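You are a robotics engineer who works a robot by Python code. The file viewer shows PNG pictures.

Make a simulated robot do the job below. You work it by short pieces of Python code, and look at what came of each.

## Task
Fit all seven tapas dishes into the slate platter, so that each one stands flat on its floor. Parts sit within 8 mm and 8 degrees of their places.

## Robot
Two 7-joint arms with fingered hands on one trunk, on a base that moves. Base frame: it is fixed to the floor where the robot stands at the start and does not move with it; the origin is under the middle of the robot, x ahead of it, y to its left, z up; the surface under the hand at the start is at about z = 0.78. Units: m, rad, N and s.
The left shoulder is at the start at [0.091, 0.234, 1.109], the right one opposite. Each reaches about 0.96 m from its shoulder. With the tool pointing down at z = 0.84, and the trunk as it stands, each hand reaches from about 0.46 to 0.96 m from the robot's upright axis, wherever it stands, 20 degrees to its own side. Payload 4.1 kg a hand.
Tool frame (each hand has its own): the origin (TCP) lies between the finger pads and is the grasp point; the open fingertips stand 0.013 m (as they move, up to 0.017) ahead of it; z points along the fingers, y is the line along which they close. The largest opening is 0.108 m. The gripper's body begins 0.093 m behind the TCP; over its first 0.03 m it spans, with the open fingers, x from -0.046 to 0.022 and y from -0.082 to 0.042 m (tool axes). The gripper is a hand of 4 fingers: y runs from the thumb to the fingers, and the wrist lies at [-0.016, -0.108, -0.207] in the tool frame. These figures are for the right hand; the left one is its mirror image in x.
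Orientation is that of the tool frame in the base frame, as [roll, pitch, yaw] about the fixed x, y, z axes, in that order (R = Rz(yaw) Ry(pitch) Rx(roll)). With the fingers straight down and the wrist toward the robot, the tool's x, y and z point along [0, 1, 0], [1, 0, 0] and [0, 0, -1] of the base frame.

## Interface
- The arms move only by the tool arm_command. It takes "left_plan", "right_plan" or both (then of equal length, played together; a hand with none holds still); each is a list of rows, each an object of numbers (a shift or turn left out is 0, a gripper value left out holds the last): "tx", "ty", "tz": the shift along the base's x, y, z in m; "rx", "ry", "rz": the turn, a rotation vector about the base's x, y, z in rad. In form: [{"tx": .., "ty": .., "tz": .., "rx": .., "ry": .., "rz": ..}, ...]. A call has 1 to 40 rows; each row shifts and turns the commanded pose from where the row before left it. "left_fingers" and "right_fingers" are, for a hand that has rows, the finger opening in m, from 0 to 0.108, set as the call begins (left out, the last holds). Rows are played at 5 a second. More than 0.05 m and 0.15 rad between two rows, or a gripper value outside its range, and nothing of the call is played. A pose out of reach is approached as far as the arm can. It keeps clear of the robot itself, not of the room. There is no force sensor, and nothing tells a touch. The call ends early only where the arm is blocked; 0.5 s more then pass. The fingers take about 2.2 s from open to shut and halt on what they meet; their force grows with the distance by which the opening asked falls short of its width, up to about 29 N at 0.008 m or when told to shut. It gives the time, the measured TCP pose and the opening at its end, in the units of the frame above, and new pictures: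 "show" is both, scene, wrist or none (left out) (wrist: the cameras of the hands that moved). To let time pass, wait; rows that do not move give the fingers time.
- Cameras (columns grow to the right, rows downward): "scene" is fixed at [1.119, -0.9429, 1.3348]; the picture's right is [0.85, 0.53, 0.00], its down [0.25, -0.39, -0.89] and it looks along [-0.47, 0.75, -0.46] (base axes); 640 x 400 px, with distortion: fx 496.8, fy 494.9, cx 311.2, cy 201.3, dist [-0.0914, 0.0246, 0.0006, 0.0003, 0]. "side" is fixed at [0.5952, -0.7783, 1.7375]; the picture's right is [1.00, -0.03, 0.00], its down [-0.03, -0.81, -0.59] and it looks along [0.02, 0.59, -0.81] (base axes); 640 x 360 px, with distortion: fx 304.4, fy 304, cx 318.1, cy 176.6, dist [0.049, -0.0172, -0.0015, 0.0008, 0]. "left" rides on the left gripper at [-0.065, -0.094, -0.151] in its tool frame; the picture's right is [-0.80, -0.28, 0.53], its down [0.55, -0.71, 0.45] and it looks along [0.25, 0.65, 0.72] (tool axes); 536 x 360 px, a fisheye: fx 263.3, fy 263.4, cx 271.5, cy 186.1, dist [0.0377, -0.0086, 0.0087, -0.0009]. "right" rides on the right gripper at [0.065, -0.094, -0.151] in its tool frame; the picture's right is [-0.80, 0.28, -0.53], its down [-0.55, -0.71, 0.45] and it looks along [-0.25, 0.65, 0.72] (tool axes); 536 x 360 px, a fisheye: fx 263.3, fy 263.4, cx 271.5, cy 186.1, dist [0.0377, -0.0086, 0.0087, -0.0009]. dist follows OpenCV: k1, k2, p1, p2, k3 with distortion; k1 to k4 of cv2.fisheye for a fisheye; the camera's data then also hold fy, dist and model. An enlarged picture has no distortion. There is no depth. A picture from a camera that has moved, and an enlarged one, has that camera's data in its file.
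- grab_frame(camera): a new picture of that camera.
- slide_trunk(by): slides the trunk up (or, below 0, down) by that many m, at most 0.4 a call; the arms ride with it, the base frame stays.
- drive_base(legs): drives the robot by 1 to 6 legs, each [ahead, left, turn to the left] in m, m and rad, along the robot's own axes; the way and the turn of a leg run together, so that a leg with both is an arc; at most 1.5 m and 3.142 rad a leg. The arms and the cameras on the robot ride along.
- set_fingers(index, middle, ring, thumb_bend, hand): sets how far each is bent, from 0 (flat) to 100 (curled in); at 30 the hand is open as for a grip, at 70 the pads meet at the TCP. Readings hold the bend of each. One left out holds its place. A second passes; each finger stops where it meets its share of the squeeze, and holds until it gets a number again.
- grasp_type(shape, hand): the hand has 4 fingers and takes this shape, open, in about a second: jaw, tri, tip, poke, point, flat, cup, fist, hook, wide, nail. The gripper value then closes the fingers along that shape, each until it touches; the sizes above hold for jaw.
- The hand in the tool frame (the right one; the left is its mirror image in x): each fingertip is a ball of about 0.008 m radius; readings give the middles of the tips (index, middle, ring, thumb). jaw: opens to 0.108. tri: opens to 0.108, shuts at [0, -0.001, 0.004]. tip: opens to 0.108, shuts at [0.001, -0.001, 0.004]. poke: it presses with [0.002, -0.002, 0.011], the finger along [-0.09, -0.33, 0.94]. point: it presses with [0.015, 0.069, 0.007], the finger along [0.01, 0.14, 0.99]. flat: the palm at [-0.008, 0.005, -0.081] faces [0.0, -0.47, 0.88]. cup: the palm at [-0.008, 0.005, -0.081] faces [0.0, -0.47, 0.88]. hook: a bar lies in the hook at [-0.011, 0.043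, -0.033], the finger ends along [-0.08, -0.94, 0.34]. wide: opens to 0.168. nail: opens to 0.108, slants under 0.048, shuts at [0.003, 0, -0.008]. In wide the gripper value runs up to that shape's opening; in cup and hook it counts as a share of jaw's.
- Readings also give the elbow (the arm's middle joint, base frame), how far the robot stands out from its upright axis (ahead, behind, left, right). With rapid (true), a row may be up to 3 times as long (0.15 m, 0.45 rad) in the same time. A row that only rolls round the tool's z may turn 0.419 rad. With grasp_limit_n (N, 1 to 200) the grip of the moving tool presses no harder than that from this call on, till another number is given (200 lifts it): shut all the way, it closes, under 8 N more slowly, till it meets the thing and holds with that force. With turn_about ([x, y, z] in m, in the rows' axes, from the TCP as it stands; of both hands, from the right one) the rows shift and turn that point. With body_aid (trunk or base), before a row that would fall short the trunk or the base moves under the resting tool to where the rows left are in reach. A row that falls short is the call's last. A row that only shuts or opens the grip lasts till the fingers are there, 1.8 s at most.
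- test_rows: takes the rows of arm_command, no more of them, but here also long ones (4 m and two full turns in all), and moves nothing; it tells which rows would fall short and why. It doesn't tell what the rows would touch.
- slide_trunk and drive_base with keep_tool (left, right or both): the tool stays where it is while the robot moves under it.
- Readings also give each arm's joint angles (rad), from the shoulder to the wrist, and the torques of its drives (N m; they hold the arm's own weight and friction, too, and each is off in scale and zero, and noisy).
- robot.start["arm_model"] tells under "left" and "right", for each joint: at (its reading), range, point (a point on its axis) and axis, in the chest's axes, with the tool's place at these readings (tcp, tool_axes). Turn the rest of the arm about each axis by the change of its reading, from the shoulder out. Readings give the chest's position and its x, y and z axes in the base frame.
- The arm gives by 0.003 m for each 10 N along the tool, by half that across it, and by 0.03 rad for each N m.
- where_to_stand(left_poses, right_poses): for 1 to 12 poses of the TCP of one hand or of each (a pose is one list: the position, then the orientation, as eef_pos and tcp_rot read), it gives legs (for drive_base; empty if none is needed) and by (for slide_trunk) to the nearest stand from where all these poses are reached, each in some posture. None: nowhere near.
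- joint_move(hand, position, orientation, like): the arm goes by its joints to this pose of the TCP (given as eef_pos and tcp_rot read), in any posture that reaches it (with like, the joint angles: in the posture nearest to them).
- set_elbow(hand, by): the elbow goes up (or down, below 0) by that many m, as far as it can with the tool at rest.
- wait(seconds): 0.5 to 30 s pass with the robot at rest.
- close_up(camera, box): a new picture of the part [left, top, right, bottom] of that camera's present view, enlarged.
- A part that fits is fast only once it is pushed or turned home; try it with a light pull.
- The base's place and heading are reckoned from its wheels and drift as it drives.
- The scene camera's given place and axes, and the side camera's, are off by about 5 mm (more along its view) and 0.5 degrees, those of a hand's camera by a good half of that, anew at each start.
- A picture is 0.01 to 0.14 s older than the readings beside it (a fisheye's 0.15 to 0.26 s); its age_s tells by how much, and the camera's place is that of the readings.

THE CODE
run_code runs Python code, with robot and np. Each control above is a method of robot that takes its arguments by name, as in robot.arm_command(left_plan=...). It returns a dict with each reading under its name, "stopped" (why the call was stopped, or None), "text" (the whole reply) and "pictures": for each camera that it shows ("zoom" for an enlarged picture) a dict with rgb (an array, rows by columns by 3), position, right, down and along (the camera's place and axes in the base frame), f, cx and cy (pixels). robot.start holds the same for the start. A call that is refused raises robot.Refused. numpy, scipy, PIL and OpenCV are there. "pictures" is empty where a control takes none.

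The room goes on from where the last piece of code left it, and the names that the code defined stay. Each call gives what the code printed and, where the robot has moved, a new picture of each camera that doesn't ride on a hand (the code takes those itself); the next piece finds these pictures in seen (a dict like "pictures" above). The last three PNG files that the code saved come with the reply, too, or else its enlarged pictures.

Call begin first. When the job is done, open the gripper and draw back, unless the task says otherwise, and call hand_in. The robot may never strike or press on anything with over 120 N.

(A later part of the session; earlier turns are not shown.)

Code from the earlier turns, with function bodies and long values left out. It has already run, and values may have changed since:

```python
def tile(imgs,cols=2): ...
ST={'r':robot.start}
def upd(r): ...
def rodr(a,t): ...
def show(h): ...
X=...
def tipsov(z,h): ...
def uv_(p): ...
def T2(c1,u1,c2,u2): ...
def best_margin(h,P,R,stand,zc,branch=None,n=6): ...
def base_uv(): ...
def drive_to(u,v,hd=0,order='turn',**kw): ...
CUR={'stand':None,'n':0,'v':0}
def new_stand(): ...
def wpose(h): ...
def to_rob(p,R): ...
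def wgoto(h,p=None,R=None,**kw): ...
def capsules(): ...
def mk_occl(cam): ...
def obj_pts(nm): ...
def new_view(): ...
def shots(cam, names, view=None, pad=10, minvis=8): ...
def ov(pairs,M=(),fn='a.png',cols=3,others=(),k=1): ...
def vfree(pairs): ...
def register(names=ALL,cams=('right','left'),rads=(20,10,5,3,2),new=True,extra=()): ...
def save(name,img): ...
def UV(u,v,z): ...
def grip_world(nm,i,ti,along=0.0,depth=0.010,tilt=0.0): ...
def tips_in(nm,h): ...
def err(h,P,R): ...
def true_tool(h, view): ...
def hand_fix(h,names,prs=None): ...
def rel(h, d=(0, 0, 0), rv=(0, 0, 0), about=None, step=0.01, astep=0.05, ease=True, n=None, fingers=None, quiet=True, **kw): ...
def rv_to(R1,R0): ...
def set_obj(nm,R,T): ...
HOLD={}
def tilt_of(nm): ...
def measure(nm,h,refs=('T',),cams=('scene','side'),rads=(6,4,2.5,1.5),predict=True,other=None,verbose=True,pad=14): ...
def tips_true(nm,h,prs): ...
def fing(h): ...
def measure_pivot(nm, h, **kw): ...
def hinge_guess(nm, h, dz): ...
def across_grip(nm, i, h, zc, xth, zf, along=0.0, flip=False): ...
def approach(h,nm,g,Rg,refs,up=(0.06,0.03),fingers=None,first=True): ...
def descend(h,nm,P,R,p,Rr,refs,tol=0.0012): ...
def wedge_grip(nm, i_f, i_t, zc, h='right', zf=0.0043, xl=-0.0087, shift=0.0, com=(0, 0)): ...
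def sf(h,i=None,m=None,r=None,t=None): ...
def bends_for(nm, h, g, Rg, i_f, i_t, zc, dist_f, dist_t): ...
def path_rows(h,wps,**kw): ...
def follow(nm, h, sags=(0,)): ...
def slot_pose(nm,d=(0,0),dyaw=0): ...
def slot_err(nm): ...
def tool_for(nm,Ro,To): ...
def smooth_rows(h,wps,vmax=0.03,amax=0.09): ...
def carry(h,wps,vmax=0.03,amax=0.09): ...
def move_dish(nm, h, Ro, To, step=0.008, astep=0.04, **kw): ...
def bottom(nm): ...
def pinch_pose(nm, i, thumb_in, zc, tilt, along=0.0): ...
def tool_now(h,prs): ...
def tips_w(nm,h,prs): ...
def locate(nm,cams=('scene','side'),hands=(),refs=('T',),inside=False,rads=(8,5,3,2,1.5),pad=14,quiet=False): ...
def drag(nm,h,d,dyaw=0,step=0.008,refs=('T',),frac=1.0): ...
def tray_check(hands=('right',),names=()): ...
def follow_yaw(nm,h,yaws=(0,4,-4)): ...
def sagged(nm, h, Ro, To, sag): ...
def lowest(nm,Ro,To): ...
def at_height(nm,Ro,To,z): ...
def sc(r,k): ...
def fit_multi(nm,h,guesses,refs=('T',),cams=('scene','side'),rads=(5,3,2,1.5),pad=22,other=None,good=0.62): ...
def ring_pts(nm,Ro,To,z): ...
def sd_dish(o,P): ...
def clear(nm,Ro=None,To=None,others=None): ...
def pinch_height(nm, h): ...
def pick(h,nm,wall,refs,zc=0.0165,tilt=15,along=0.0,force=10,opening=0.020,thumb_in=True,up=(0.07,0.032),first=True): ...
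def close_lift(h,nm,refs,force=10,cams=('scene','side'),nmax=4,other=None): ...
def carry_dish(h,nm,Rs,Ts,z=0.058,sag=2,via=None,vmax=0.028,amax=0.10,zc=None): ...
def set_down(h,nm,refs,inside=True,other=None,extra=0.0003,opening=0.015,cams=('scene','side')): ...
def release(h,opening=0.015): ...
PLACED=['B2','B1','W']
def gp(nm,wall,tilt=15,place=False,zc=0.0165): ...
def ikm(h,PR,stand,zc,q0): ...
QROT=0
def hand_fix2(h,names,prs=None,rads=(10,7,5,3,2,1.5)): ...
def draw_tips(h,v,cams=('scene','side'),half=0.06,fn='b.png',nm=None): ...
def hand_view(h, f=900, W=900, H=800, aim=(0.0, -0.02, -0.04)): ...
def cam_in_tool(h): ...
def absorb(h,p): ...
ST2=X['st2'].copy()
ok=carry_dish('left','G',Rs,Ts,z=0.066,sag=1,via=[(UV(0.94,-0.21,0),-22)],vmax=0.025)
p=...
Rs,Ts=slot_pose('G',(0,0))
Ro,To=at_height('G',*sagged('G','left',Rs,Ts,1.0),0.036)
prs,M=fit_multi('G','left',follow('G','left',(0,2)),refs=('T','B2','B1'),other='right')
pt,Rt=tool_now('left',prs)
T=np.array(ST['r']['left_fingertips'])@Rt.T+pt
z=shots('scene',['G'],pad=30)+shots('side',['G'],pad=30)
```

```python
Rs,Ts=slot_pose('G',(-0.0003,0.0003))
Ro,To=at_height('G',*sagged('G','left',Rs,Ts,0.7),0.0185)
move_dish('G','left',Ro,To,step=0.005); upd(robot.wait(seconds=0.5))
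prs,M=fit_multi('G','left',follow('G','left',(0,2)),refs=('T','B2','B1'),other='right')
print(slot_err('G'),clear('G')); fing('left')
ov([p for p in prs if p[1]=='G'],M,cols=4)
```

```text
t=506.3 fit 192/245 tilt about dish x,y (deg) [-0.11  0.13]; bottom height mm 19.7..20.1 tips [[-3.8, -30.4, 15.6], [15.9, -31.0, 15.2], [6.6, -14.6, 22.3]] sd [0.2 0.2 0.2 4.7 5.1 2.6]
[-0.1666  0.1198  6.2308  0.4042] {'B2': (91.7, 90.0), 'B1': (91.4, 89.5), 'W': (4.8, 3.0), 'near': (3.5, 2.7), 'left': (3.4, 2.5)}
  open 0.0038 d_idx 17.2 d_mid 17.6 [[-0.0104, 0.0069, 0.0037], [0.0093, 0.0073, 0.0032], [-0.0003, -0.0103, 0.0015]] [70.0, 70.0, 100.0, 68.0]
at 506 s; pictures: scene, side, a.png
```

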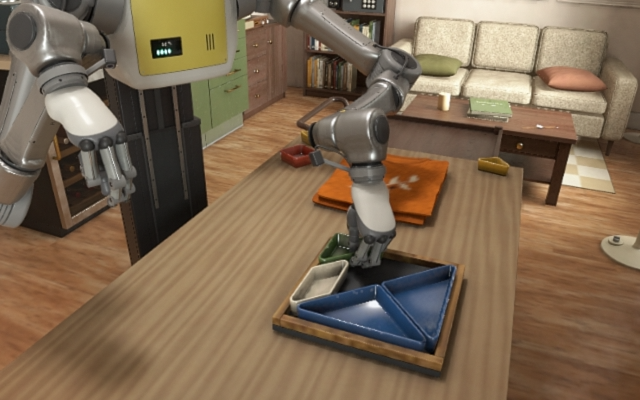

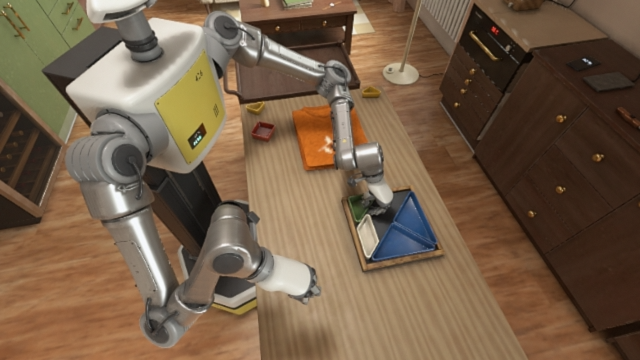

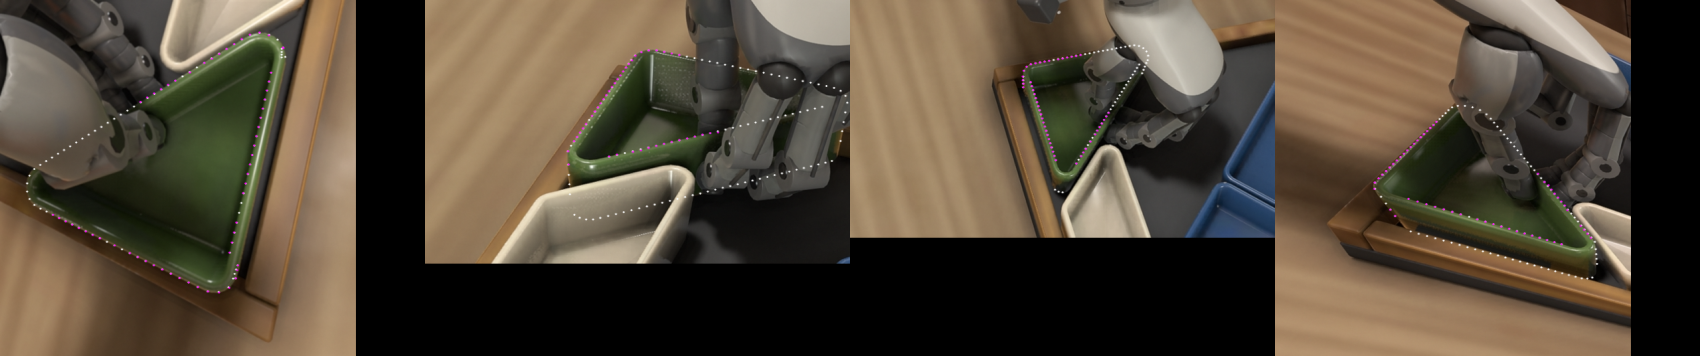

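```python
Rs,Ts=slot_pose('G',(-0.0017,0.0017))
Ro,To=at_height('G',Rs,Ts,0.0165)
move_dish('G','left',Ro,To,step=0.003); upd(robot.wait(seconds=0.5))
prs,M=fit_multi('G','left',follow('G','left',(0,2)),refs=('T','B2','B1'),other='right')
print(slot_err('G'),clear('G'))
prs,M=set_down('left','G',('T','B2','B1'),other='right')
ov([p for p in prs if p[1]=='G'],M,cols=4)
```

```text
t=508.1 fit 185/243 tilt about dish x,y (deg) [-0.7   0.12]; bottom height mm 15.9..16.9 tips [[-6.5, -31.3, 15.7], [13.2, -31.8, 15.3], [3.0, -15.6, 22.0]] sd [0.2 0.2 0.2 5.2 5.5 2.7]
[-1.8056  1.5729  2.8428 -0.2321] {'B2': (93.7, 92.2), 'B1': (94.1, 92.6), 'W': (7.4, 5.9), 'near': (1.9, 0.9), 'left': (2.2, 1.2)}
  pinch over floor 0.0025835279289485487
  t=509.3 fit 189/240 tilt about dish x,y (deg) [0.13 0.15]; bottom height mm 13.7..14.1 tips [[-4.5, -31.6, 16.1], [15.2, -32.2, 15.7], [5.0, -15.8, 22.2]] sd [0.2 0.2 0.2 5.2 5.6 2.8]
   [-2.1463  1.4288  0.3279 -0.1258] {'B2': (93.9, 92.0), 'B1': (94.2, 92.3), 'W': (7.5, 5.6), 'near': (1.6, 0.8), 'left': (2.4, 1.5)}
at 509 s; pictures: scene, side, a.png
```

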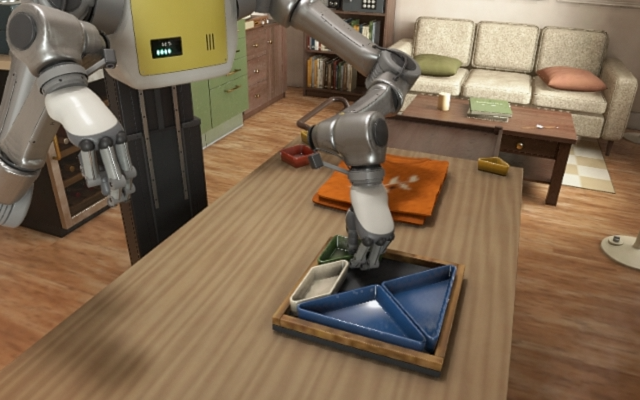

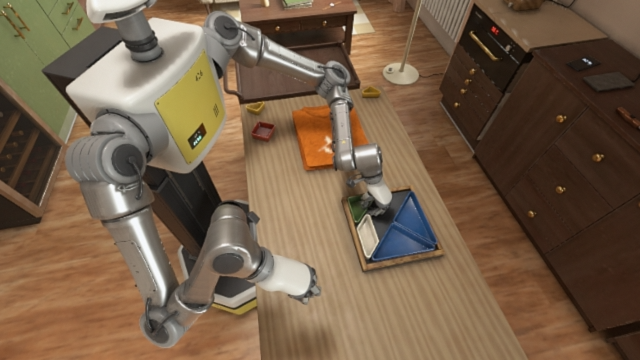

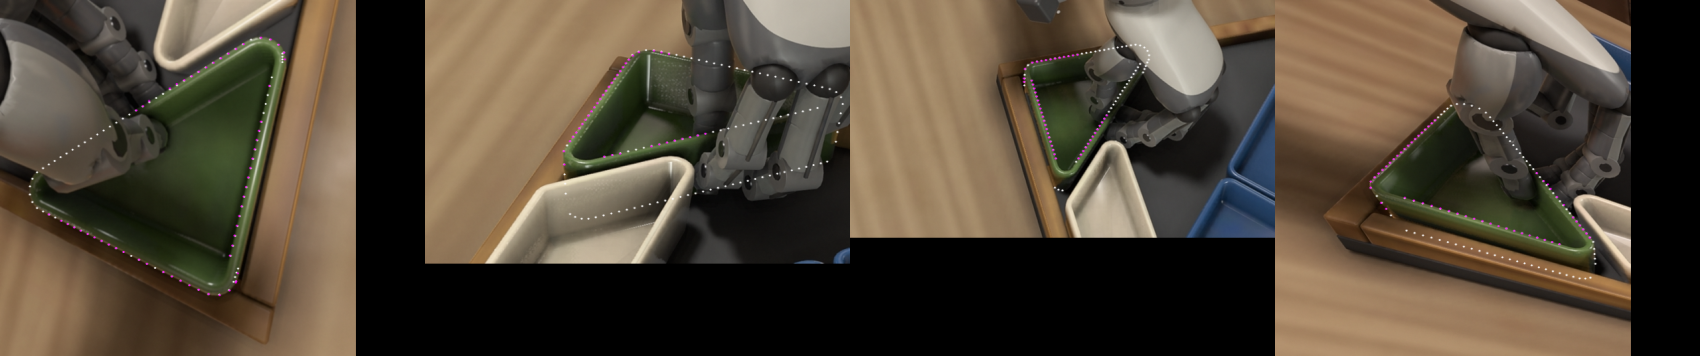

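```python
release('left',0.016)
rel('left',[0,0,0.035],step=0.008); rel('left',[0,0,0.08],step=0.025); show('left')
PLACED.append('G'); HOLD.pop('G',None)
prs,M=tray_check(('left','right'),['B2','B1','W','G'])
save('a.png',tile([p['rgb'] for p,n in prs if n=='T'],2))
```

```text
open 0.0174 d_idx 32.7 d_mid 33.4 [[-0.0101, 0.0157, 0.0039], [0.0092, 0.0164, 0.0042], [-0.0001, -0.017, 0.0031]] [64.0, 64.0, 95.0, 64.0]
left pos [ 0.7825 -0.2559  0.9285] yaw -36.56 zaxis [-0.2567  0.1422 -0.956 ] open 0.0174 q [ 1.03  0.69 -1.1   1.91  0.93 -1.44  1.06] elb [0.6992, 0.1292, 1.127] t 514.9
platter moved mm,mrad [0.2289 0.0612 0.0625]
  B2 [ 1.5838 -1.6368 -0.0388 -0.1454] [('scene', '100/157', 0.45), ('side', '71/117', 0.07), ('left', '32/49', 0.15), ('right', '84/106', 0.1)]
  B1 [ 1.2208 -1.6507  0.4404 -0.6816] [('scene', '64/82', 0.16), ('side', '63/81', 0.21), ('left', '61/101', 0.15), ('right', '72/77', 0.05)]
  W [-1.8341 -2.5223  0.3648  0.186 ] [('scene', '77/83', 0.04), ('side', '75/87', 0.12), ('left', '71/94', 0.06), ('right', '82/86', 0.05)]
  G [-2.4014  1.4055  0.3651 -0.2516] [('scene', '100/104', 0.08), ('side', '67/78', 0.1), ('left', '60/80', 0.11), ('right', '73/89', 0.11)]
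at 515 s; pictures: scene, side, a.png
```

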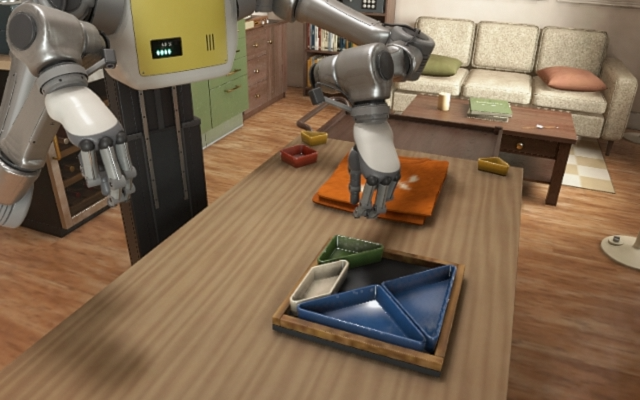

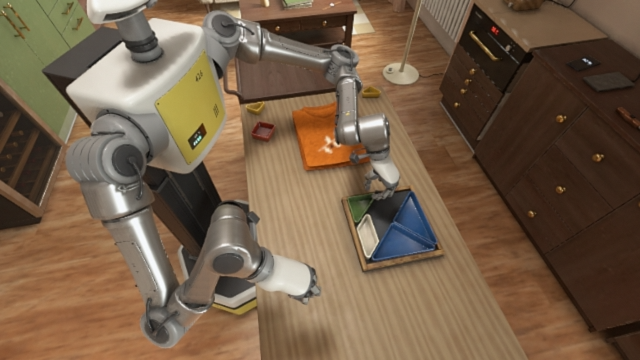

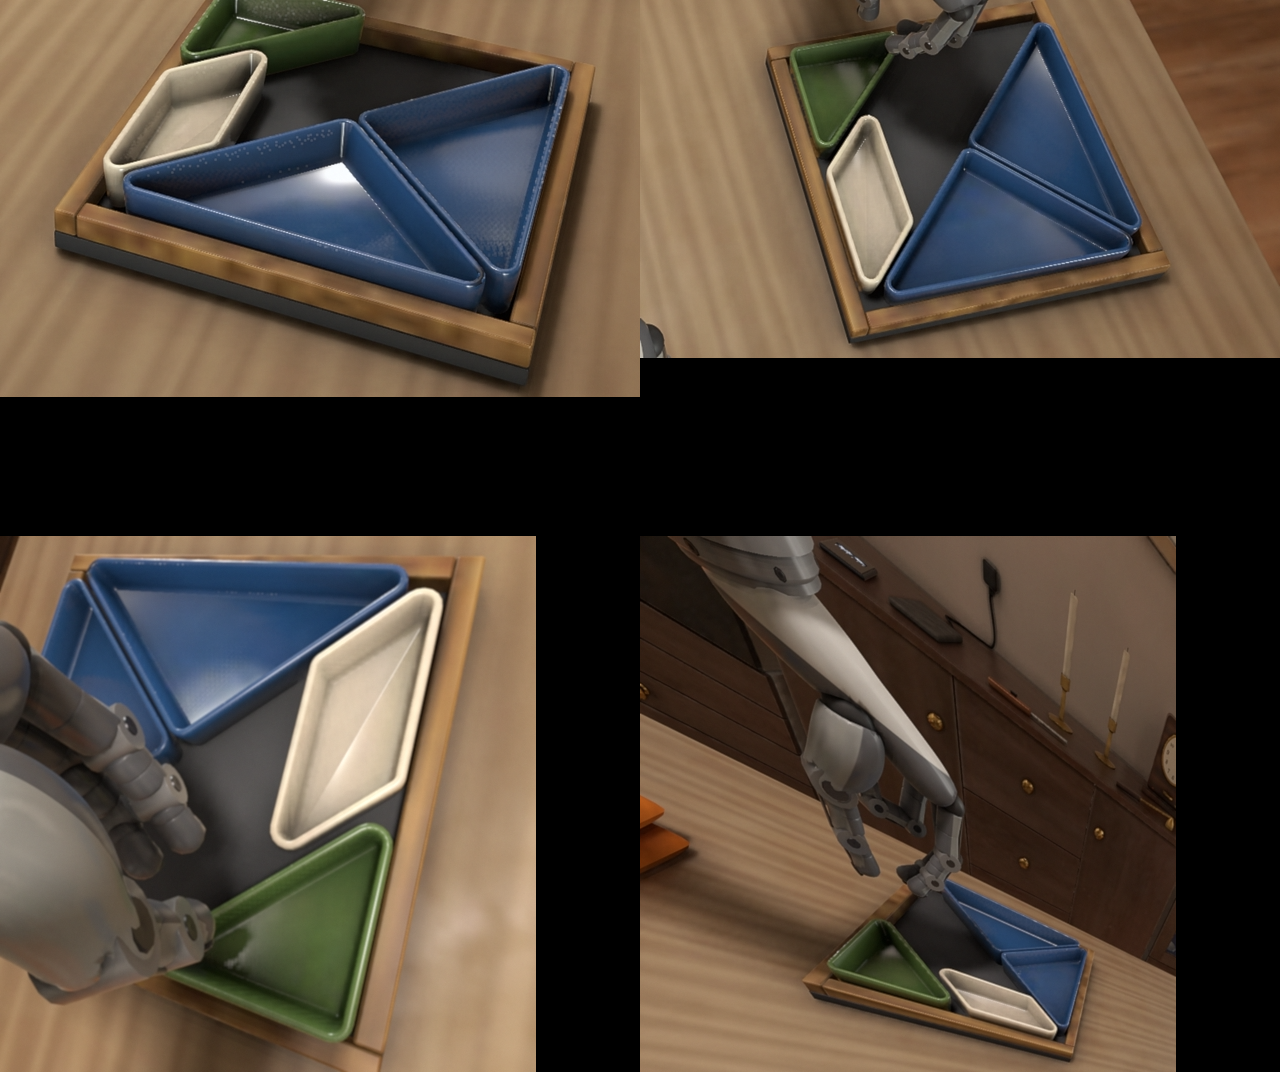

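```python
qL=np.array(ST['r']['left_joint angles']); qR=np.array(ST['r']['right_joint angles']); st=tuple(base_uv()); zc=ST['r']['chest position'][2]; print(st,zc)
def pp(nm,wall,u,v,yaw,tilt=15,zc=0.0165):
    g,Rg=pinch_pose(nm,wall,True,zc,tilt); Ro=rodr([0,0,1],np.radians(yaw+10)); To=UV(u,v,X['zt'][0]); return Ro@g+To,Ro@Rg
for w in (0,1):
    print('wall',w,ikm('left',gp('Y2',w),st,zc,qL))
for (w,u,v,yaw) in [(1,0.56,-0.36,-90),(1,0.56,-0.3,-90),(1,0.58,-0.42,-90),(0,0.56,-0.33,-12),(0,0.56,-0.33,-40),(1,0.95,-0.2,-90),(0,0.95,-0.2,-30)]:
    print(w,u,v,yaw,ikm('left',pp('Y2',w,u,v,yaw),st,zc,qL))
q0=np.array([0.34,1.33,-0.8,2.44,0.46,-1.17,1.22])
for stand in [(0.08,-0.2,30),(0.1,-0.25,40),(0.05,-0.25,25),(0.05,-0.3,30)]:
    print(stand)
    print('  Y2 stage',ikm('right',pp('Y2',2,0.56,-0.33,-90),stand,1.25,q0),'| 123:',ikm('right',pp('Y2',2,0.56,-0.33,-12),stand,1.25,q0))
    print('  Y2 place',ikm('right',gp('Y2',2,place=True),stand,1.25,q0))
    print('  R',ikm('right',gp('R',2),stand,1.25,q0),'|',ikm('right',gp('R',2,place=True),stand,1.25,q0))
    print('  Y1',ikm('right',gp('Y1',0),stand,1.25,q0),'|',ikm('right',gp('Y1',0,place=True),stand,1.25,q0))
print(QROT)
```

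```text
(np.float64(0.15931209736239588), np.float64(-0.14689593470887644), np.float64(-28.850311459804086)) 1.2504
wall 0 ok  m0.66 [ 0.5  1.2 -0.6  0.9  1.8 -1.3 -1.7] el[0.64 0.24 1.14]
wall 1 ok  m1.06 [ 0.3  1.3 -0.8  1.3  1.1 -0.9  1.3] el[0.6  0.3  1.16]
1 0.56 -0.36 -90 ok  m0.49 [ 1.   0.6 -1.6  2.   0.6 -1.3  1.5] el[ 0.69 -0.02  1.09]
1 0.56 -0.3 -90 ok  m0.35 [ 0.9  0.7 -1.6  2.2  0.5 -1.4  1.5] el[0.69 0.04 1.08]
1 0.58 -0.42 -90 ok  m0.69 [ 1.1  0.4 -1.5  1.8  0.7 -1.3  1.5] el[ 0.68 -0.07  1.09]
0 0.56 -0.33 -12 ok  m0.43 [ 0.9  0.7 -1.5  2.1  0.8 -1.1  0.4] el[0.69 0.02 1.09]
0 0.56 -0.33 -40 ok  m0.45 [ 1.   0.6 -1.5  2.1  1.1 -1.  -0.1] el[0.7 0.  1.1]
1 0.95 -0.2 -90 ok  m1.05 [ 0.9  0.8 -1.1  1.2  1.1 -1.   0.3] el[0.7  0.06 1.11]
0 0.95 -0.2 -30 ok  m0.74 [ 1.   0.7 -1.   0.9  1.6 -1.3 -1.3] el[0.71 0.   1.12]
(0.08, -0.2, 30)
  Y2 stage ok  m0.17 [ 0.2  1.4 -1.1  2.3  0.4 -0.9  1.1] el[ 0.49 -0.66  1.17] | 123: ok  m0.16 [ 0.4  1.4 -1.1  2.4  1.2 -0.8 -0.6] el[ 0.53 -0.64  1.19]
  Y2 place ok  m0.68 [ 0.3  1.5 -0.8  1.8  1.2 -0.7  0.3] el[ 0.5  -0.66  1.2 ]
  R ok  m0.66 [ 1.1  0.3 -1.6  1.9  0.6 -1.3  1.4] el[ 0.58 -0.22  1.09] | ok  m0.74 [ 0.5  1.3 -1.   1.8  0.9 -1.3  2. ] el[ 0.55 -0.61  1.17]
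  Y1 ok  m0.40 [ 1.2 -0.  -1.5  1.3  1.  -1.   0.5] el[ 0.51 -0.11  1.1 ] | ok  m0.94 [ 0.7  1.1 -0.9  1.4  1.6 -1.1 -0.8] el[ 0.59 -0.55  1.14]
(0.1, -0.25, 40)
  Y2 stage ok  m0.10 [ 0.1  1.5 -1.1  2.4  0.2 -0.9  1.3] el[ 0.57 -0.66  1.18] | 123: ok  m0.07 [ 0.3  1.5 -1.2  2.4  0.9 -0.7 -0.3] el[ 0.6  -0.64  1.2 ]
  Y2 place ok  m0.53 [ 0.1  1.7 -0.9  2.   0.9 -0.4  0.7] el[ 0.57 -0.66  1.27]
  R ok  m0.66 [ 1.1  0.4 -1.6  1.9  0.6 -1.3  1.5] el[ 0.61 -0.2   1.09] | ok  m0.60 [ 0.2  1.4 -0.7  1.9  0.9 -1.3  2.2] el[ 0.59 -0.64  1.18]
  Y1 ok  m0.47 [ 1.2  0.1 -1.5  1.3  1.  -1.   0.6] el[ 0.53 -0.1   1.11] | ok  m0.92 [ 0.4  1.3 -0.7  1.6  1.6 -0.9 -0.7] el[ 0.62 -0.59  1.17]
(0.05, -0.25, 25)
  Y2 stage ok  m0.28 [ 0.5  1.2 -1.2  2.2  0.6 -1.   1. ] el[ 0.48 -0.68  1.12] | 123: ok  m0.31 [ 0.7  1.2 -1.2  2.2  1.3 -1.  -0.6] el[ 0.52 -0.65  1.15]
  Y2 place ok  m0.81 [ 0.5  1.2 -0.9  1.7  1.2 -0.9  0.3] el[ 0.49 -0.68  1.15]
  R ok  m0.56 [ 1.2  0.2 -1.6  1.6  0.8 -1.2  1.2] el[ 0.52 -0.25  1.1 ] | ok  m0.70 [ 0.8  1.1 -1.2  1.6  0.9 -1.3  2. ] el[ 0.54 -0.62  1.15]
  Y1 ok  m0.10 [ 1.3 -0.3 -1.4  0.8  1.2 -1.   0.1] el[ 0.4  -0.12  1.11] | ok  m0.87 [ 0.9  0.9 -0.9  1.1  1.6 -1.1 -0.9] el[ 0.57 -0.53  1.13]
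(0.05, -0.3, 30)
  Y2 stage ok  m0.27 [ 0.5  1.2 -1.2  2.2  0.5 -1.1  1.1] el[ 0.52 -0.69  1.12] | 123: ok  m0.30 [ 0.7  1.2 -1.2  2.2  1.2 -0.9 -0.5] el[ 0.55 -0.66  1.15]
  Y2 place ok  m0.75 [ 0.5  1.3 -0.9  1.8  1.1 -0.9  0.4] el[ 0.52 -0.71  1.16]
  R ok  m0.54 [ 1.2  0.1 -1.6  1.5  0.8 -1.1  1.2] el[ 0.52 -0.25  1.1 ] | ok  m0.68 [ 0.8  1.2 -1.2  1.6  0.9 -1.3  2.1] el[ 0.57 -0.64  1.16]
  Y1 NO  m0.03 [ 1.4 -0.4 -1.5  0.4  1.5 -0.8 -0.1] el[ 0.36 -0.12  1.14] | ok  m0.91 [ 0.8  0.9 -0.9  1.2  1.6 -1.1 -0.8] el[ 0.59 -0.56  1.13]
0
at 515 s; pictures: none, as the robot has not moved
```

```python
print(ikm('right',pp('Y2',2,0.93,-0.22,-90),(0.08,-0.2,30),1.25,q0), ikm('left',pp('Y2',1,0.93,-0.22,-90),st,zc,qL))
X['st2'][:3]=ST2[:3]+[-0.0032,-0.0002,0.0025]
P,R=gp('Y2',1)
wgoto('left',P+[0,0,0.11],R,fingers=0.020,step=0.035)
old=X['Y2'].copy()
prs2,M=locate('Y2',hands=['left'],refs=())
print((X['Y2']-old)*1000)
ov(prs2,M,cols=3); save('b.png',CUR['g_left']['rgb'])
```

```text
ok  m0.84 [ 0.9  0.8 -0.9  0.9  1.3 -1.  -0.1] el[ 0.62 -0.39  1.11] ok  m1.04 [ 0.9  0.8 -1.1  1.2  1.1 -1.   0.4] el[0.7  0.06 1.11]
left pos [0.9112 0.4022 0.9108] yaw 42.34 zaxis [-0.1897 -0.1686 -0.9673] open 0.021 q [ 0.43  1.54 -0.8   1.49  1.2  -1.04  1.3 ] elb [0.5322, 0.4108, 1.241] t 520.5
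  Y2 z -0.4 [('scene', 'Y2', '66/94', 0.32), ('side', 'Y2', '46/94', 0.15), ('left', 'Y2', '51/66', 0.1)] slot (array([0.9404, 0.2399]), np.float64(-12.01676640643593))
[-0.2031 -0.4279 -0.3571  0.      0.     -1.3875]
at 521 s; pictures: scene, side, a.png, b.png
```

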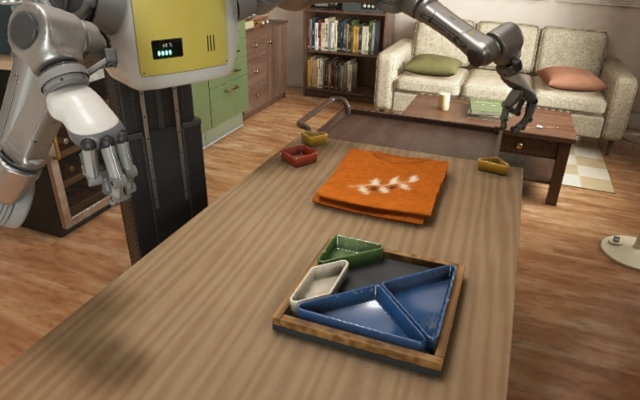

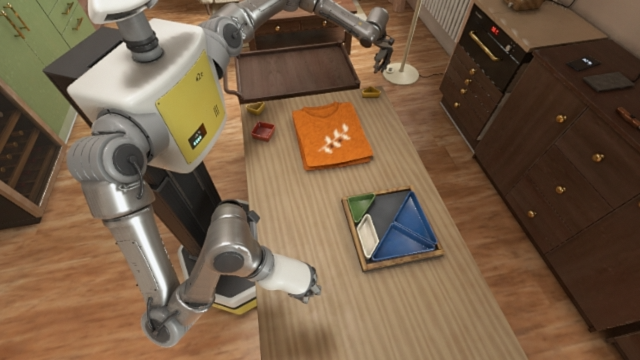

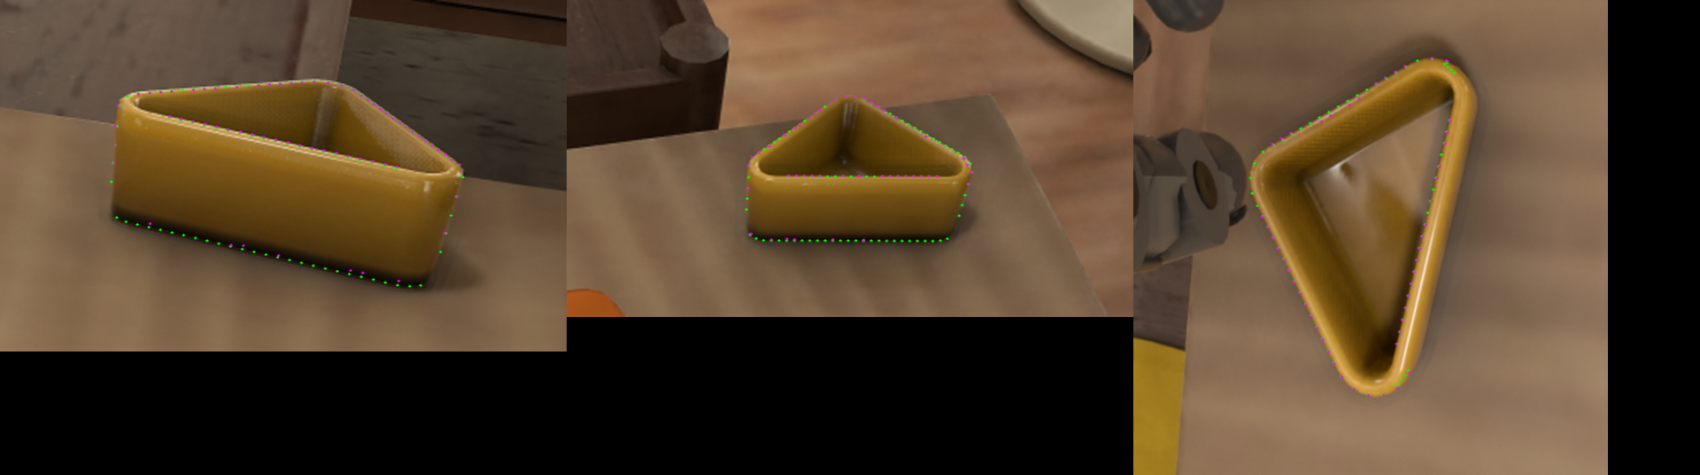

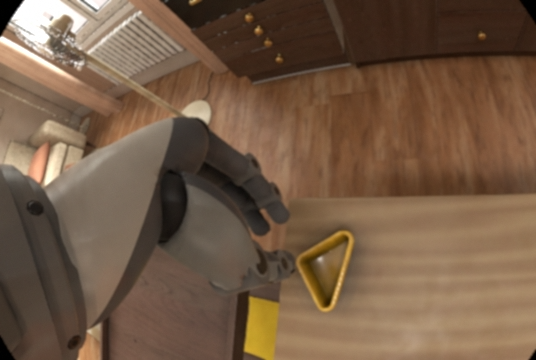

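```python
hand_fix_old=hand_fix
def hand_fix(h,names,prs=None): return hand_fix2(h,names,prs,rads=(7,5,3,2,1.5))
out=pick('left','Y2',1,(),zc=0.0175,tilt=15,along=0.0,up=(0.07,0.034))
prs,M=out
ov(prs,M,cols=1); draw_tips('left',prs[0][0]['view']); fing('left')
```

```text
left pos [0.9104 0.4046 0.8728] yaw 42.29 zaxis [-0.1907 -0.179  -0.9652] open 0.021 q [ 0.41  1.49 -0.84  1.44  1.17 -0.98  1.3 ] elb [0.534, 0.4059, 1.2177] t 521.8
  hand fix mm [-0.1746  0.155  -1.0589] deg [-0.0162 -0.0008  0.0074] [('Y2', 47, 61, 0.07)]
  hand fix mm [-1.3958 -0.6904  1.0191] deg [-0.0146  0.0813  0.0659] [('Y2', 45, 55, 0.17)]
  left to go [  2.8173   1.1941 -33.3092] [-0.3733 -0.0598 -0.0011]
  hand fix mm [-2.5272 -0.2205  1.5235] deg [0.0356 0.1448 0.0298] [('Y2', 41, 51, 0.14)]
  off [0.473  0.0908 1.2031] [-0.2298 -0.0158  0.0247]
  tips [[38.1, 23.6, 14.4], [24.2, 36.2, 14.2], [5.9, 43.9, 82.7], [5.1, 5.1, 25.1]]
left pos [0.9131 0.4036 0.8008] yaw 42.26 zaxis [-0.1865 -0.1779 -0.9662] open 0.021 q [ 0.4   1.35 -0.86  1.3   1.08 -0.91  1.3 ] elb [0.5464, 0.3911, 1.1719] t 525.0
  open 0.021 d_idx 38.0 d_mid 37.1 [[-0.01, 0.0187, 0.0034], [0.0088, 0.0178, 0.0038], [0.0003, -0.0193, 0.0026]] [63.0, 63.0, 95.0, 62.0]
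at 525 s; pictures: scene, side, a.png, b.png
```

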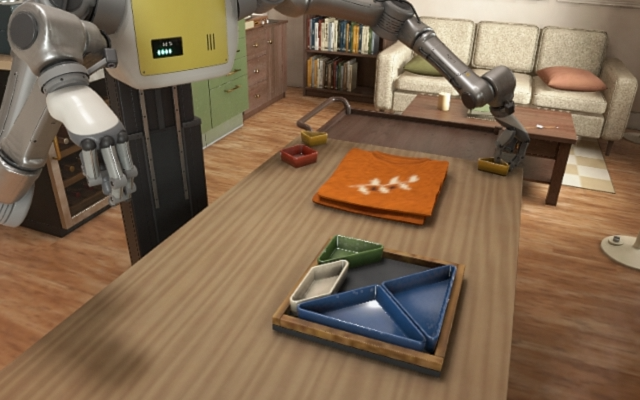

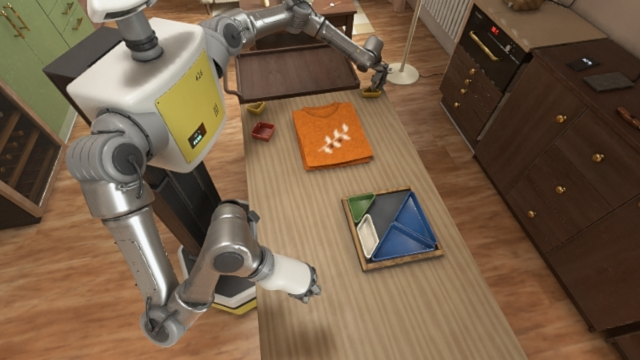

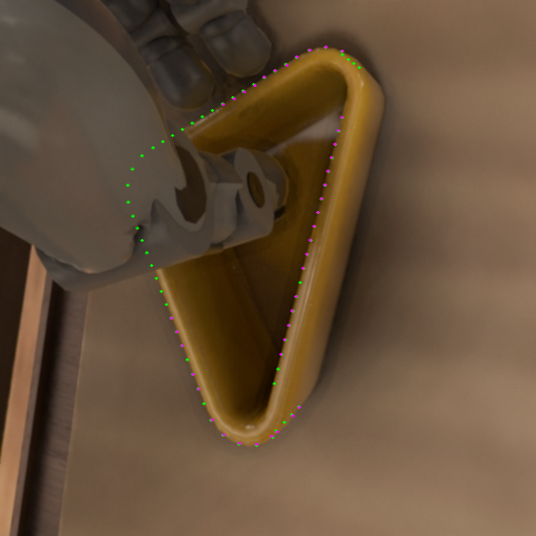

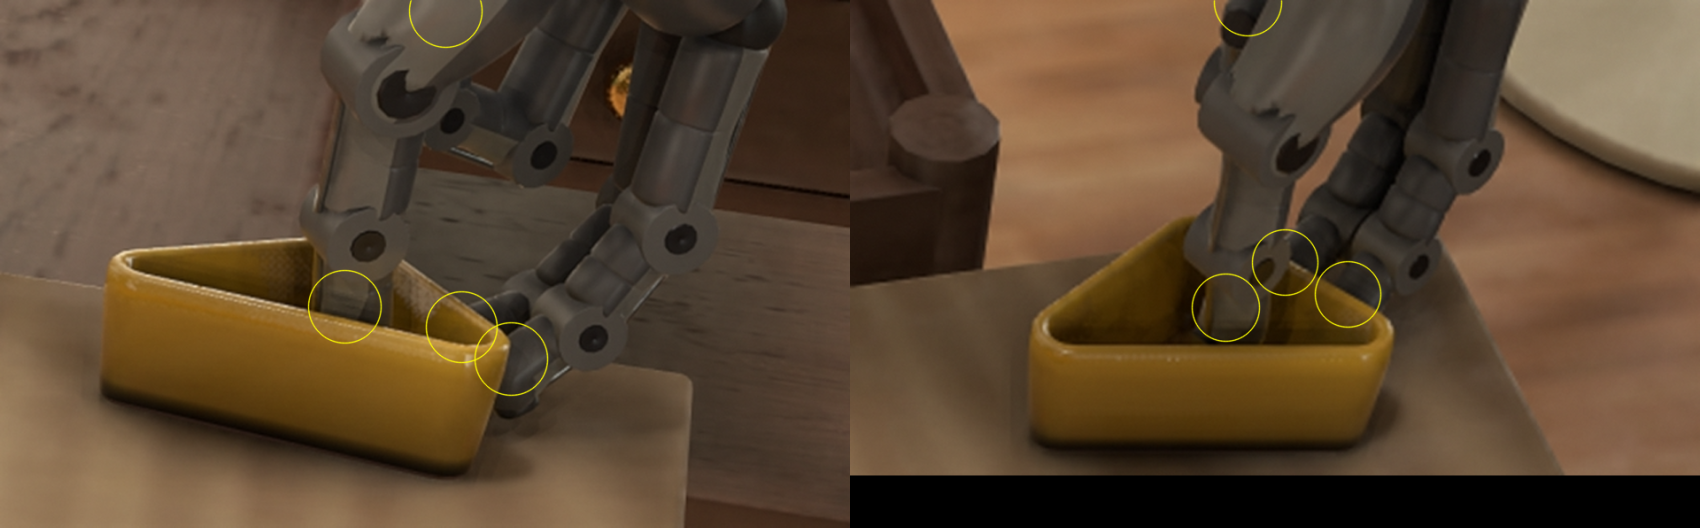

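```python
p,Rr=true_tool('left',prs[0][0]['view']); absorb('left',p-[0,0,0.001])
prs,M=close_lift('left','Y2',(),force=10)
ov(prs,M,cols=3)
```

```text
absorbed [-2.5272 -0.2205  0.5235] rest [0. 0. 0.]
  open 0.0011 d_idx 16.4 d_mid 17.4 [[-0.0095, 0.0054, 0.0039], [0.01, 0.0064, 0.0043], [-0.001, -0.011, 0.0031]] [70.0, 70.0, 100.0, 68.0]
  t=527.9 fit 115/218 tilt about dish x,y (deg) [-2.38  1.23]; bottom height mm -1.5..1.4 tips [[28.6, 14.8, 19.4], [14.8, 28.6, 18.9], [11.7, 8.8, 23.7]] sd [0.2 0.4 0.2 6.4 6.5 7.4]
  t=529.3 fit 114/218 tilt about dish x,y (deg) [-2.5   0.26]; bottom height mm 5.5..7.8 tips [[29.1, 15.5, 15.2], [14.9, 28.9, 15.0], [12.4, 9.0, 19.8]] sd [0.2 0.4 0.2 6.6 7.1 8.1]
  open 0.0003 d_idx 16.4 d_mid 17.4 [[-0.0095, 0.0054, 0.0039], [0.01, 0.0064, 0.0043], [-0.001, -0.011, 0.0031]] [70.0, 70.0, 100.0, 68.0]
at 529 s; pictures: scene, side, a.png
```

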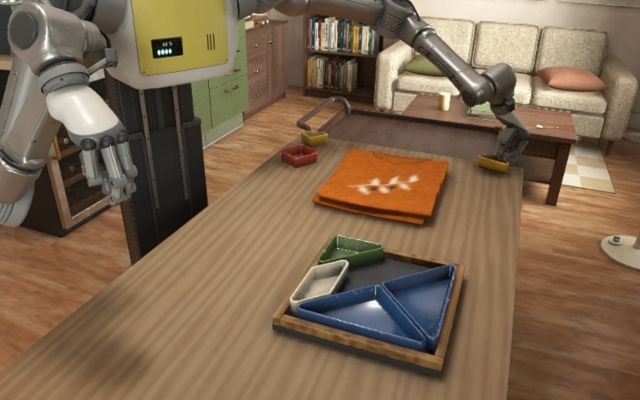

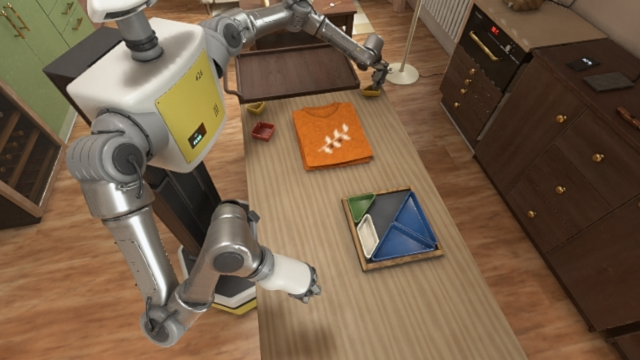

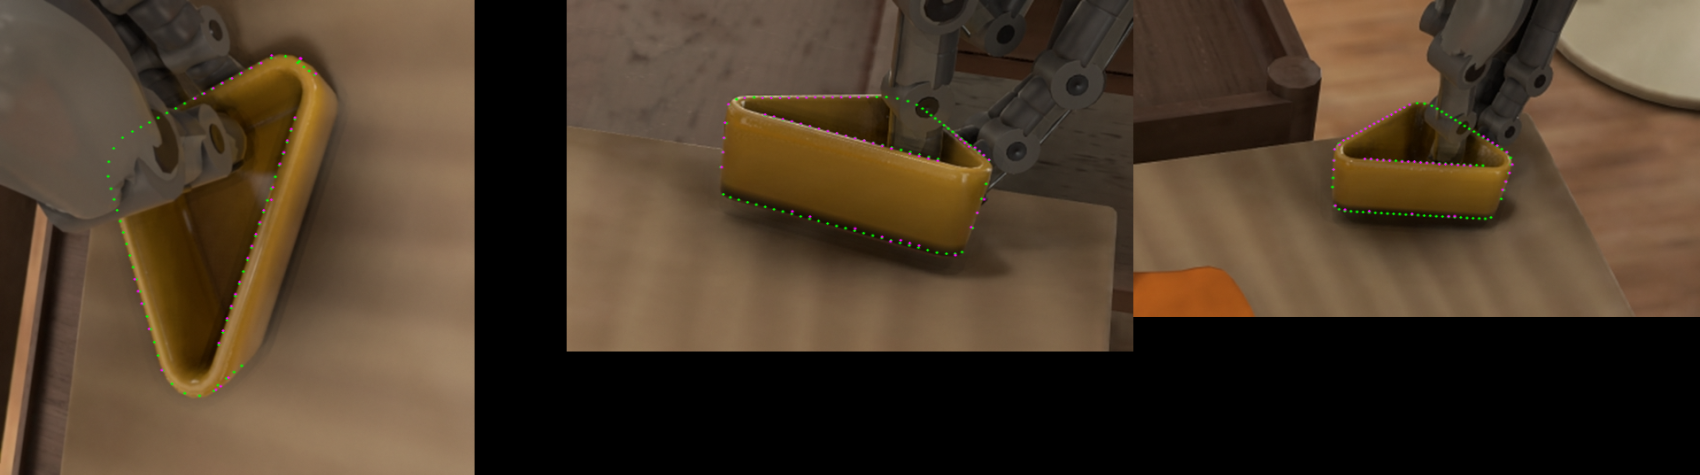

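```python
Rs=rodr([0,0,1],np.radians(-80)); Ts=UV(0.93,-0.215,X['zt'][0])
ok=carry_dish('left','Y2',Rs,Ts,z=0.05,sag=0,vmax=0.025,zc=0.055)
print(ok)
if ok:
    X['st2'][:]=ST2
    p,Rr,prs,M=hand_fix2('left',['T','B1','B2','W','G']); absorb('left',p)
    prs,M=fit_multi('Y2','left',follow('Y2','left',(0,3,6)),refs=('T','B2','G'),rads=(8,5,3,2,1.5),other='right')
    print(uv_(X['Y2'][:3]),np.degrees(X['Y2'][5])-10); fing('left')
    ov(prs,M,cols=5)
```

```text
left pos [ 0.9783 -0.0811  0.8529] yaw -30.68 zaxis [-0.1742  0.1367 -0.9752] open 0.0011 q [ 0.93  0.84 -1.07  1.42  0.99 -1.05  0.58] elb [0.6808, 0.1958, 1.1286] t 535.7
True
  hand fix mm [-2.4881  0.4555  1.3209] deg [-0.1626  0.0785 -0.1377] [('T', 15, 18, 0.11), ('B1', 71, 77, 0.09), ('B2', 55, 83, 0.15)]
  absorbed [-2.4881  0.4555  1.3209] rest [0. 0. 0.]
  t=535.7 fit 84/301 tilt about dish x,y (deg) [-6.44 -0.79]; bottom height mm 46.0..51.9 tips [[30.7, 13.7, 19.1], [18.0, 27.9, 20.8], [15.5, 6.9, 23.2]] sd [ 0.3  0.4  0.3  7.8 10.6  4.5]
[ 0.9335 -0.2124  0.0496] -90.60848702793496
  open 0.0011 d_idx 15.2 d_mid 18.0 [[-0.0087, 0.0042, 0.0041], [0.0102, 0.007, 0.0041], [-0.001, -0.011, 0.0031]] [70.0, 70.0, 100.0, 68.0]
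at 536 s; pictures: scene, side, a.png
```

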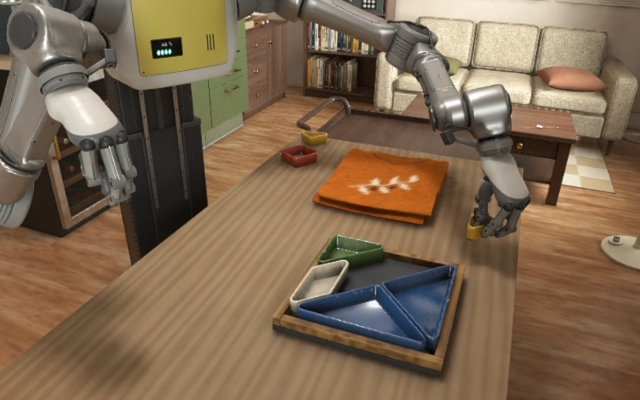

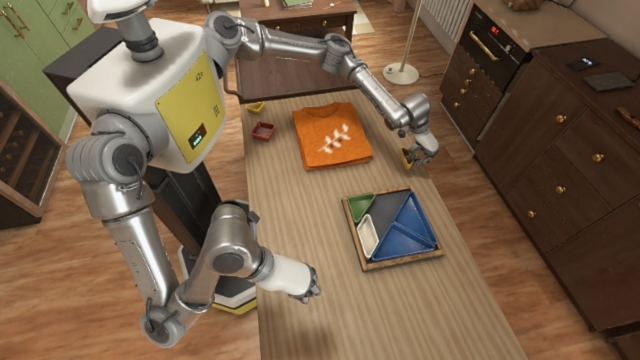

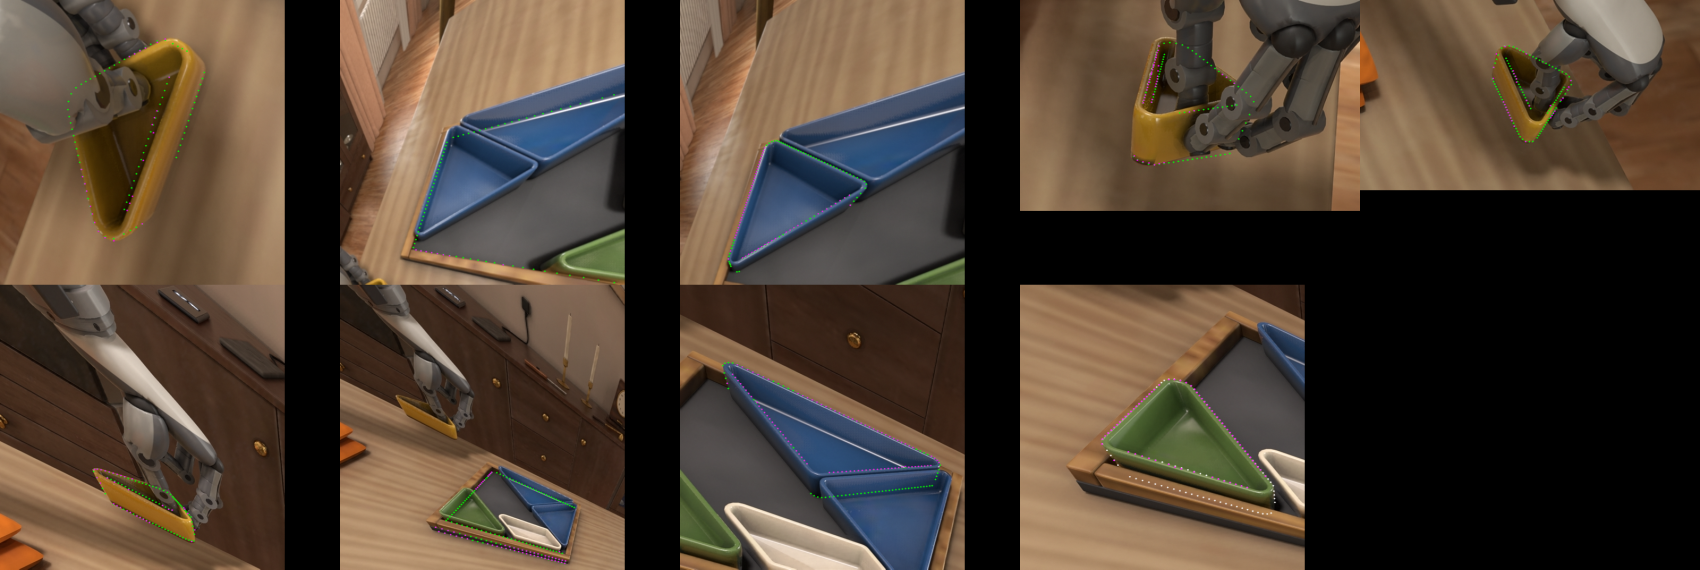

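```python
def guesses(nm,h,yaws=(0,4,-4,8,-8),sags=(0,-4,4),base=None):
    p,R=wpose(h); Ro,To=base or (lambda a,b:(R@a,p+R@b))(*HOLD[nm]); c=p+R[:,2]*0.0035; out=[]
    d=(To-c)*[1,1,0]; ax=R[:,0]*np.sign(np.cross([0,0,1],d)@R[:,0])
    for s in sags:
        for y in yaws:
            dR=rodr([0,0,1],np.radians(y))@rodr(ax,np.radians(s)); out.append((dR@Ro,c+dR@(To-c)))
    return out
base=(Rs,Ts+[0,0,0.05])
prs,M=fit_multi('Y2','left',guesses('Y2','left',base=base),refs=('T','B2','G'),rads=(5,3,2,1.5),other='right')
print(uv_(X['Y2'][:3]),np.degrees(X['Y2'][5])-10)
ov([p for p in prs if p[1]=='Y2'],M,cols=4)
```

```text
t=535.7 fit 164/249 tilt about dish x,y (deg) [-2.02  1.03]; bottom height mm 50.3..52.7 tips [[28.8, 16.6, 15.7], [15.9, 30.7, 15.9], [13.6, 10.0, 19.7]] sd [ 0.3  0.3  0.2  6.1 10.3  3.7]
[ 0.932  -0.214   0.0515] -91.18053345591834
at 536 s; pictures: a.png
```

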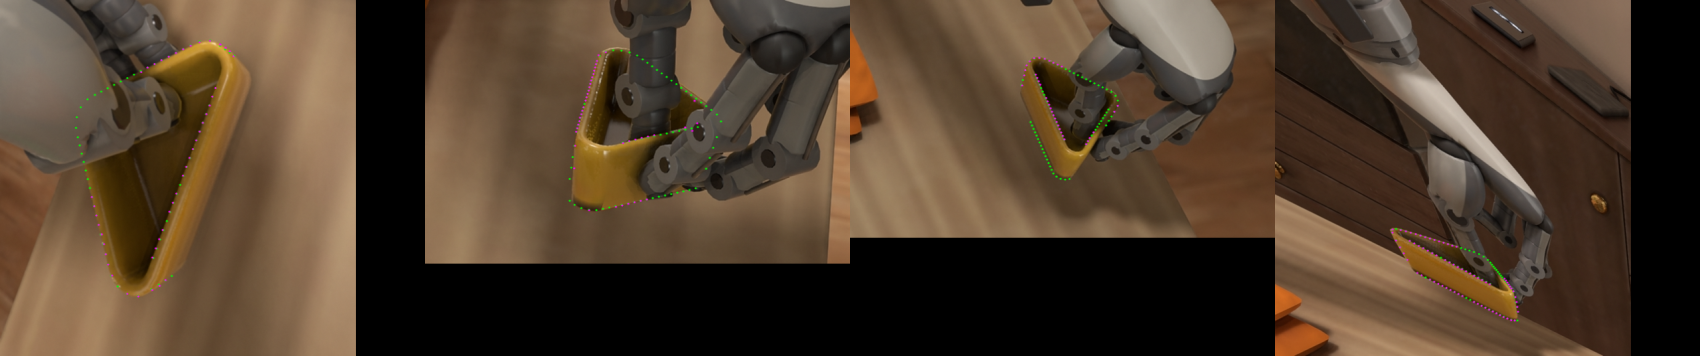

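```python
Ro,To=at_height('Y2',Rs,Ts,0.005)
move_dish('Y2','left',Ro,To,step=0.009); upd(robot.wait(seconds=0.5))
prs,M=fit_multi('Y2','left',guesses('Y2','left',yaws=(0,3,-3),sags=(0,-2,2)),refs=('T','B2'),other='right',good=0.55)
prs,M=set_down('left','Y2',('T','B2'),inside=False,other='right')
ov([p for p in prs if p[1]=='Y2'],M,cols=4)
```

```text
t=539.1 fit 147/234 tilt about dish x,y (deg) [-0.68 -1.87]; bottom height mm 2.7..5.4 tips [[28.6, 15.5, 15.1], [15.6, 29.5, 15.7], [13.5, 8.8, 19.6]] sd [ 0.3  0.3  0.2  6.9 12.1  4.1]
  pinch over floor 0.004394090884472068
  t=540.9 fit 139/233 tilt about dish x,y (deg) [-0.79 -1.2 ]; bottom height mm -1.0..0.8 tips [[28.0, 16.8, 14.2], [15.1, 30.9, 14.7], [12.9, 10.1, 18.5]] sd [ 0.3  0.3  0.2  6.6 10.   4. ]
at 541 s; pictures: scene, side, a.png
```

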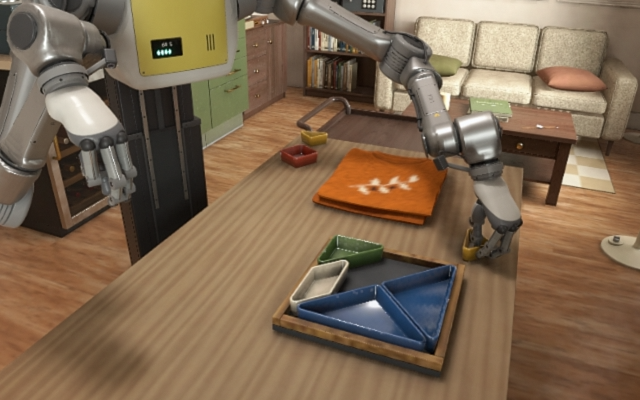

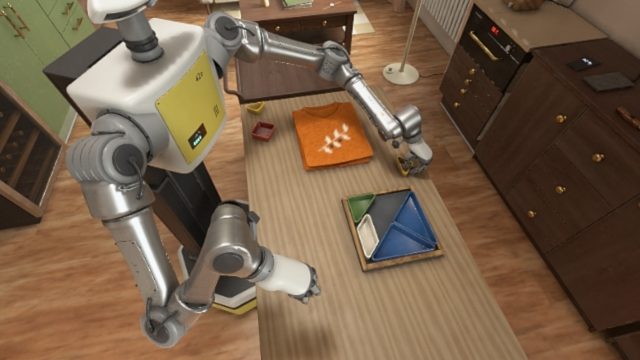

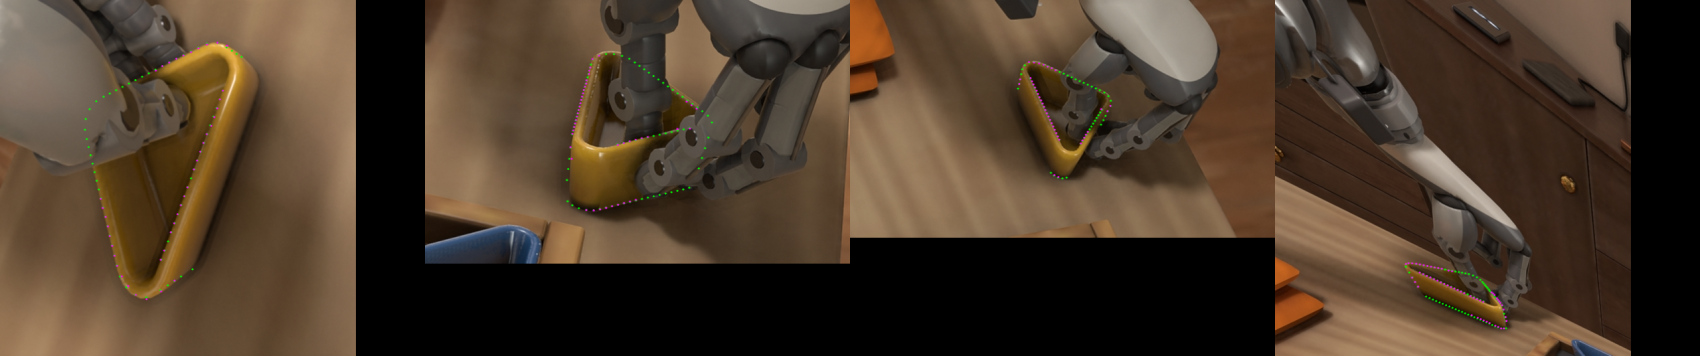

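```python
release('left',0.016)
rel('left',[0,0,0.035],step=0.008); rel('left',[0,0,0.08],step=0.025); show('left')
prs,M=locate('Y2',hands=['left','right'],refs=('T','B2'))
ov([p for p in prs if p[1]=='Y2'],M,cols=4)
print(ST['r']['chest position'],ST['r']['trunk travel left (down, up)'])
```

```text
open 0.0161 d_idx 31.4 d_mid 32.1 [[-0.0089, 0.0149, 0.0042], [0.0088, 0.0156, 0.0039], [0.0008, -0.0165, 0.0034]] [64.0, 64.0, 95.0, 64.0]
left pos [ 0.9764 -0.0805  0.9156] yaw -29.69 zaxis [-0.1433  0.1169 -0.9828] open 0.0161 q [ 0.97  0.93 -1.04  1.55  1.   -1.12  0.65] elb [0.6877, 0.2161, 1.1595] t 546.4
  Y2 z -0.3 [('scene', 'Y2', '53/87', 0.21), ('side', 'Y2', '57/70', 0.14), ('left', 'Y2', '57/70', 0.08), ('left', 'T', '10/17', 0.22), ('left', 'B2', '74/82', 0.09), ('right', 'Y2', '70/94', 0.16), ('right', 'T', '55/78', 0.47), ('right', 'B2', '93/116', 0.13)] slot (array([ 0.9306, -0.212 ]), np.float64(-90.1437853411504))
[0.1856, -0.1225, 1.251] [-0.758, 0.182]
at 546 s; pictures: scene, side, a.png
```

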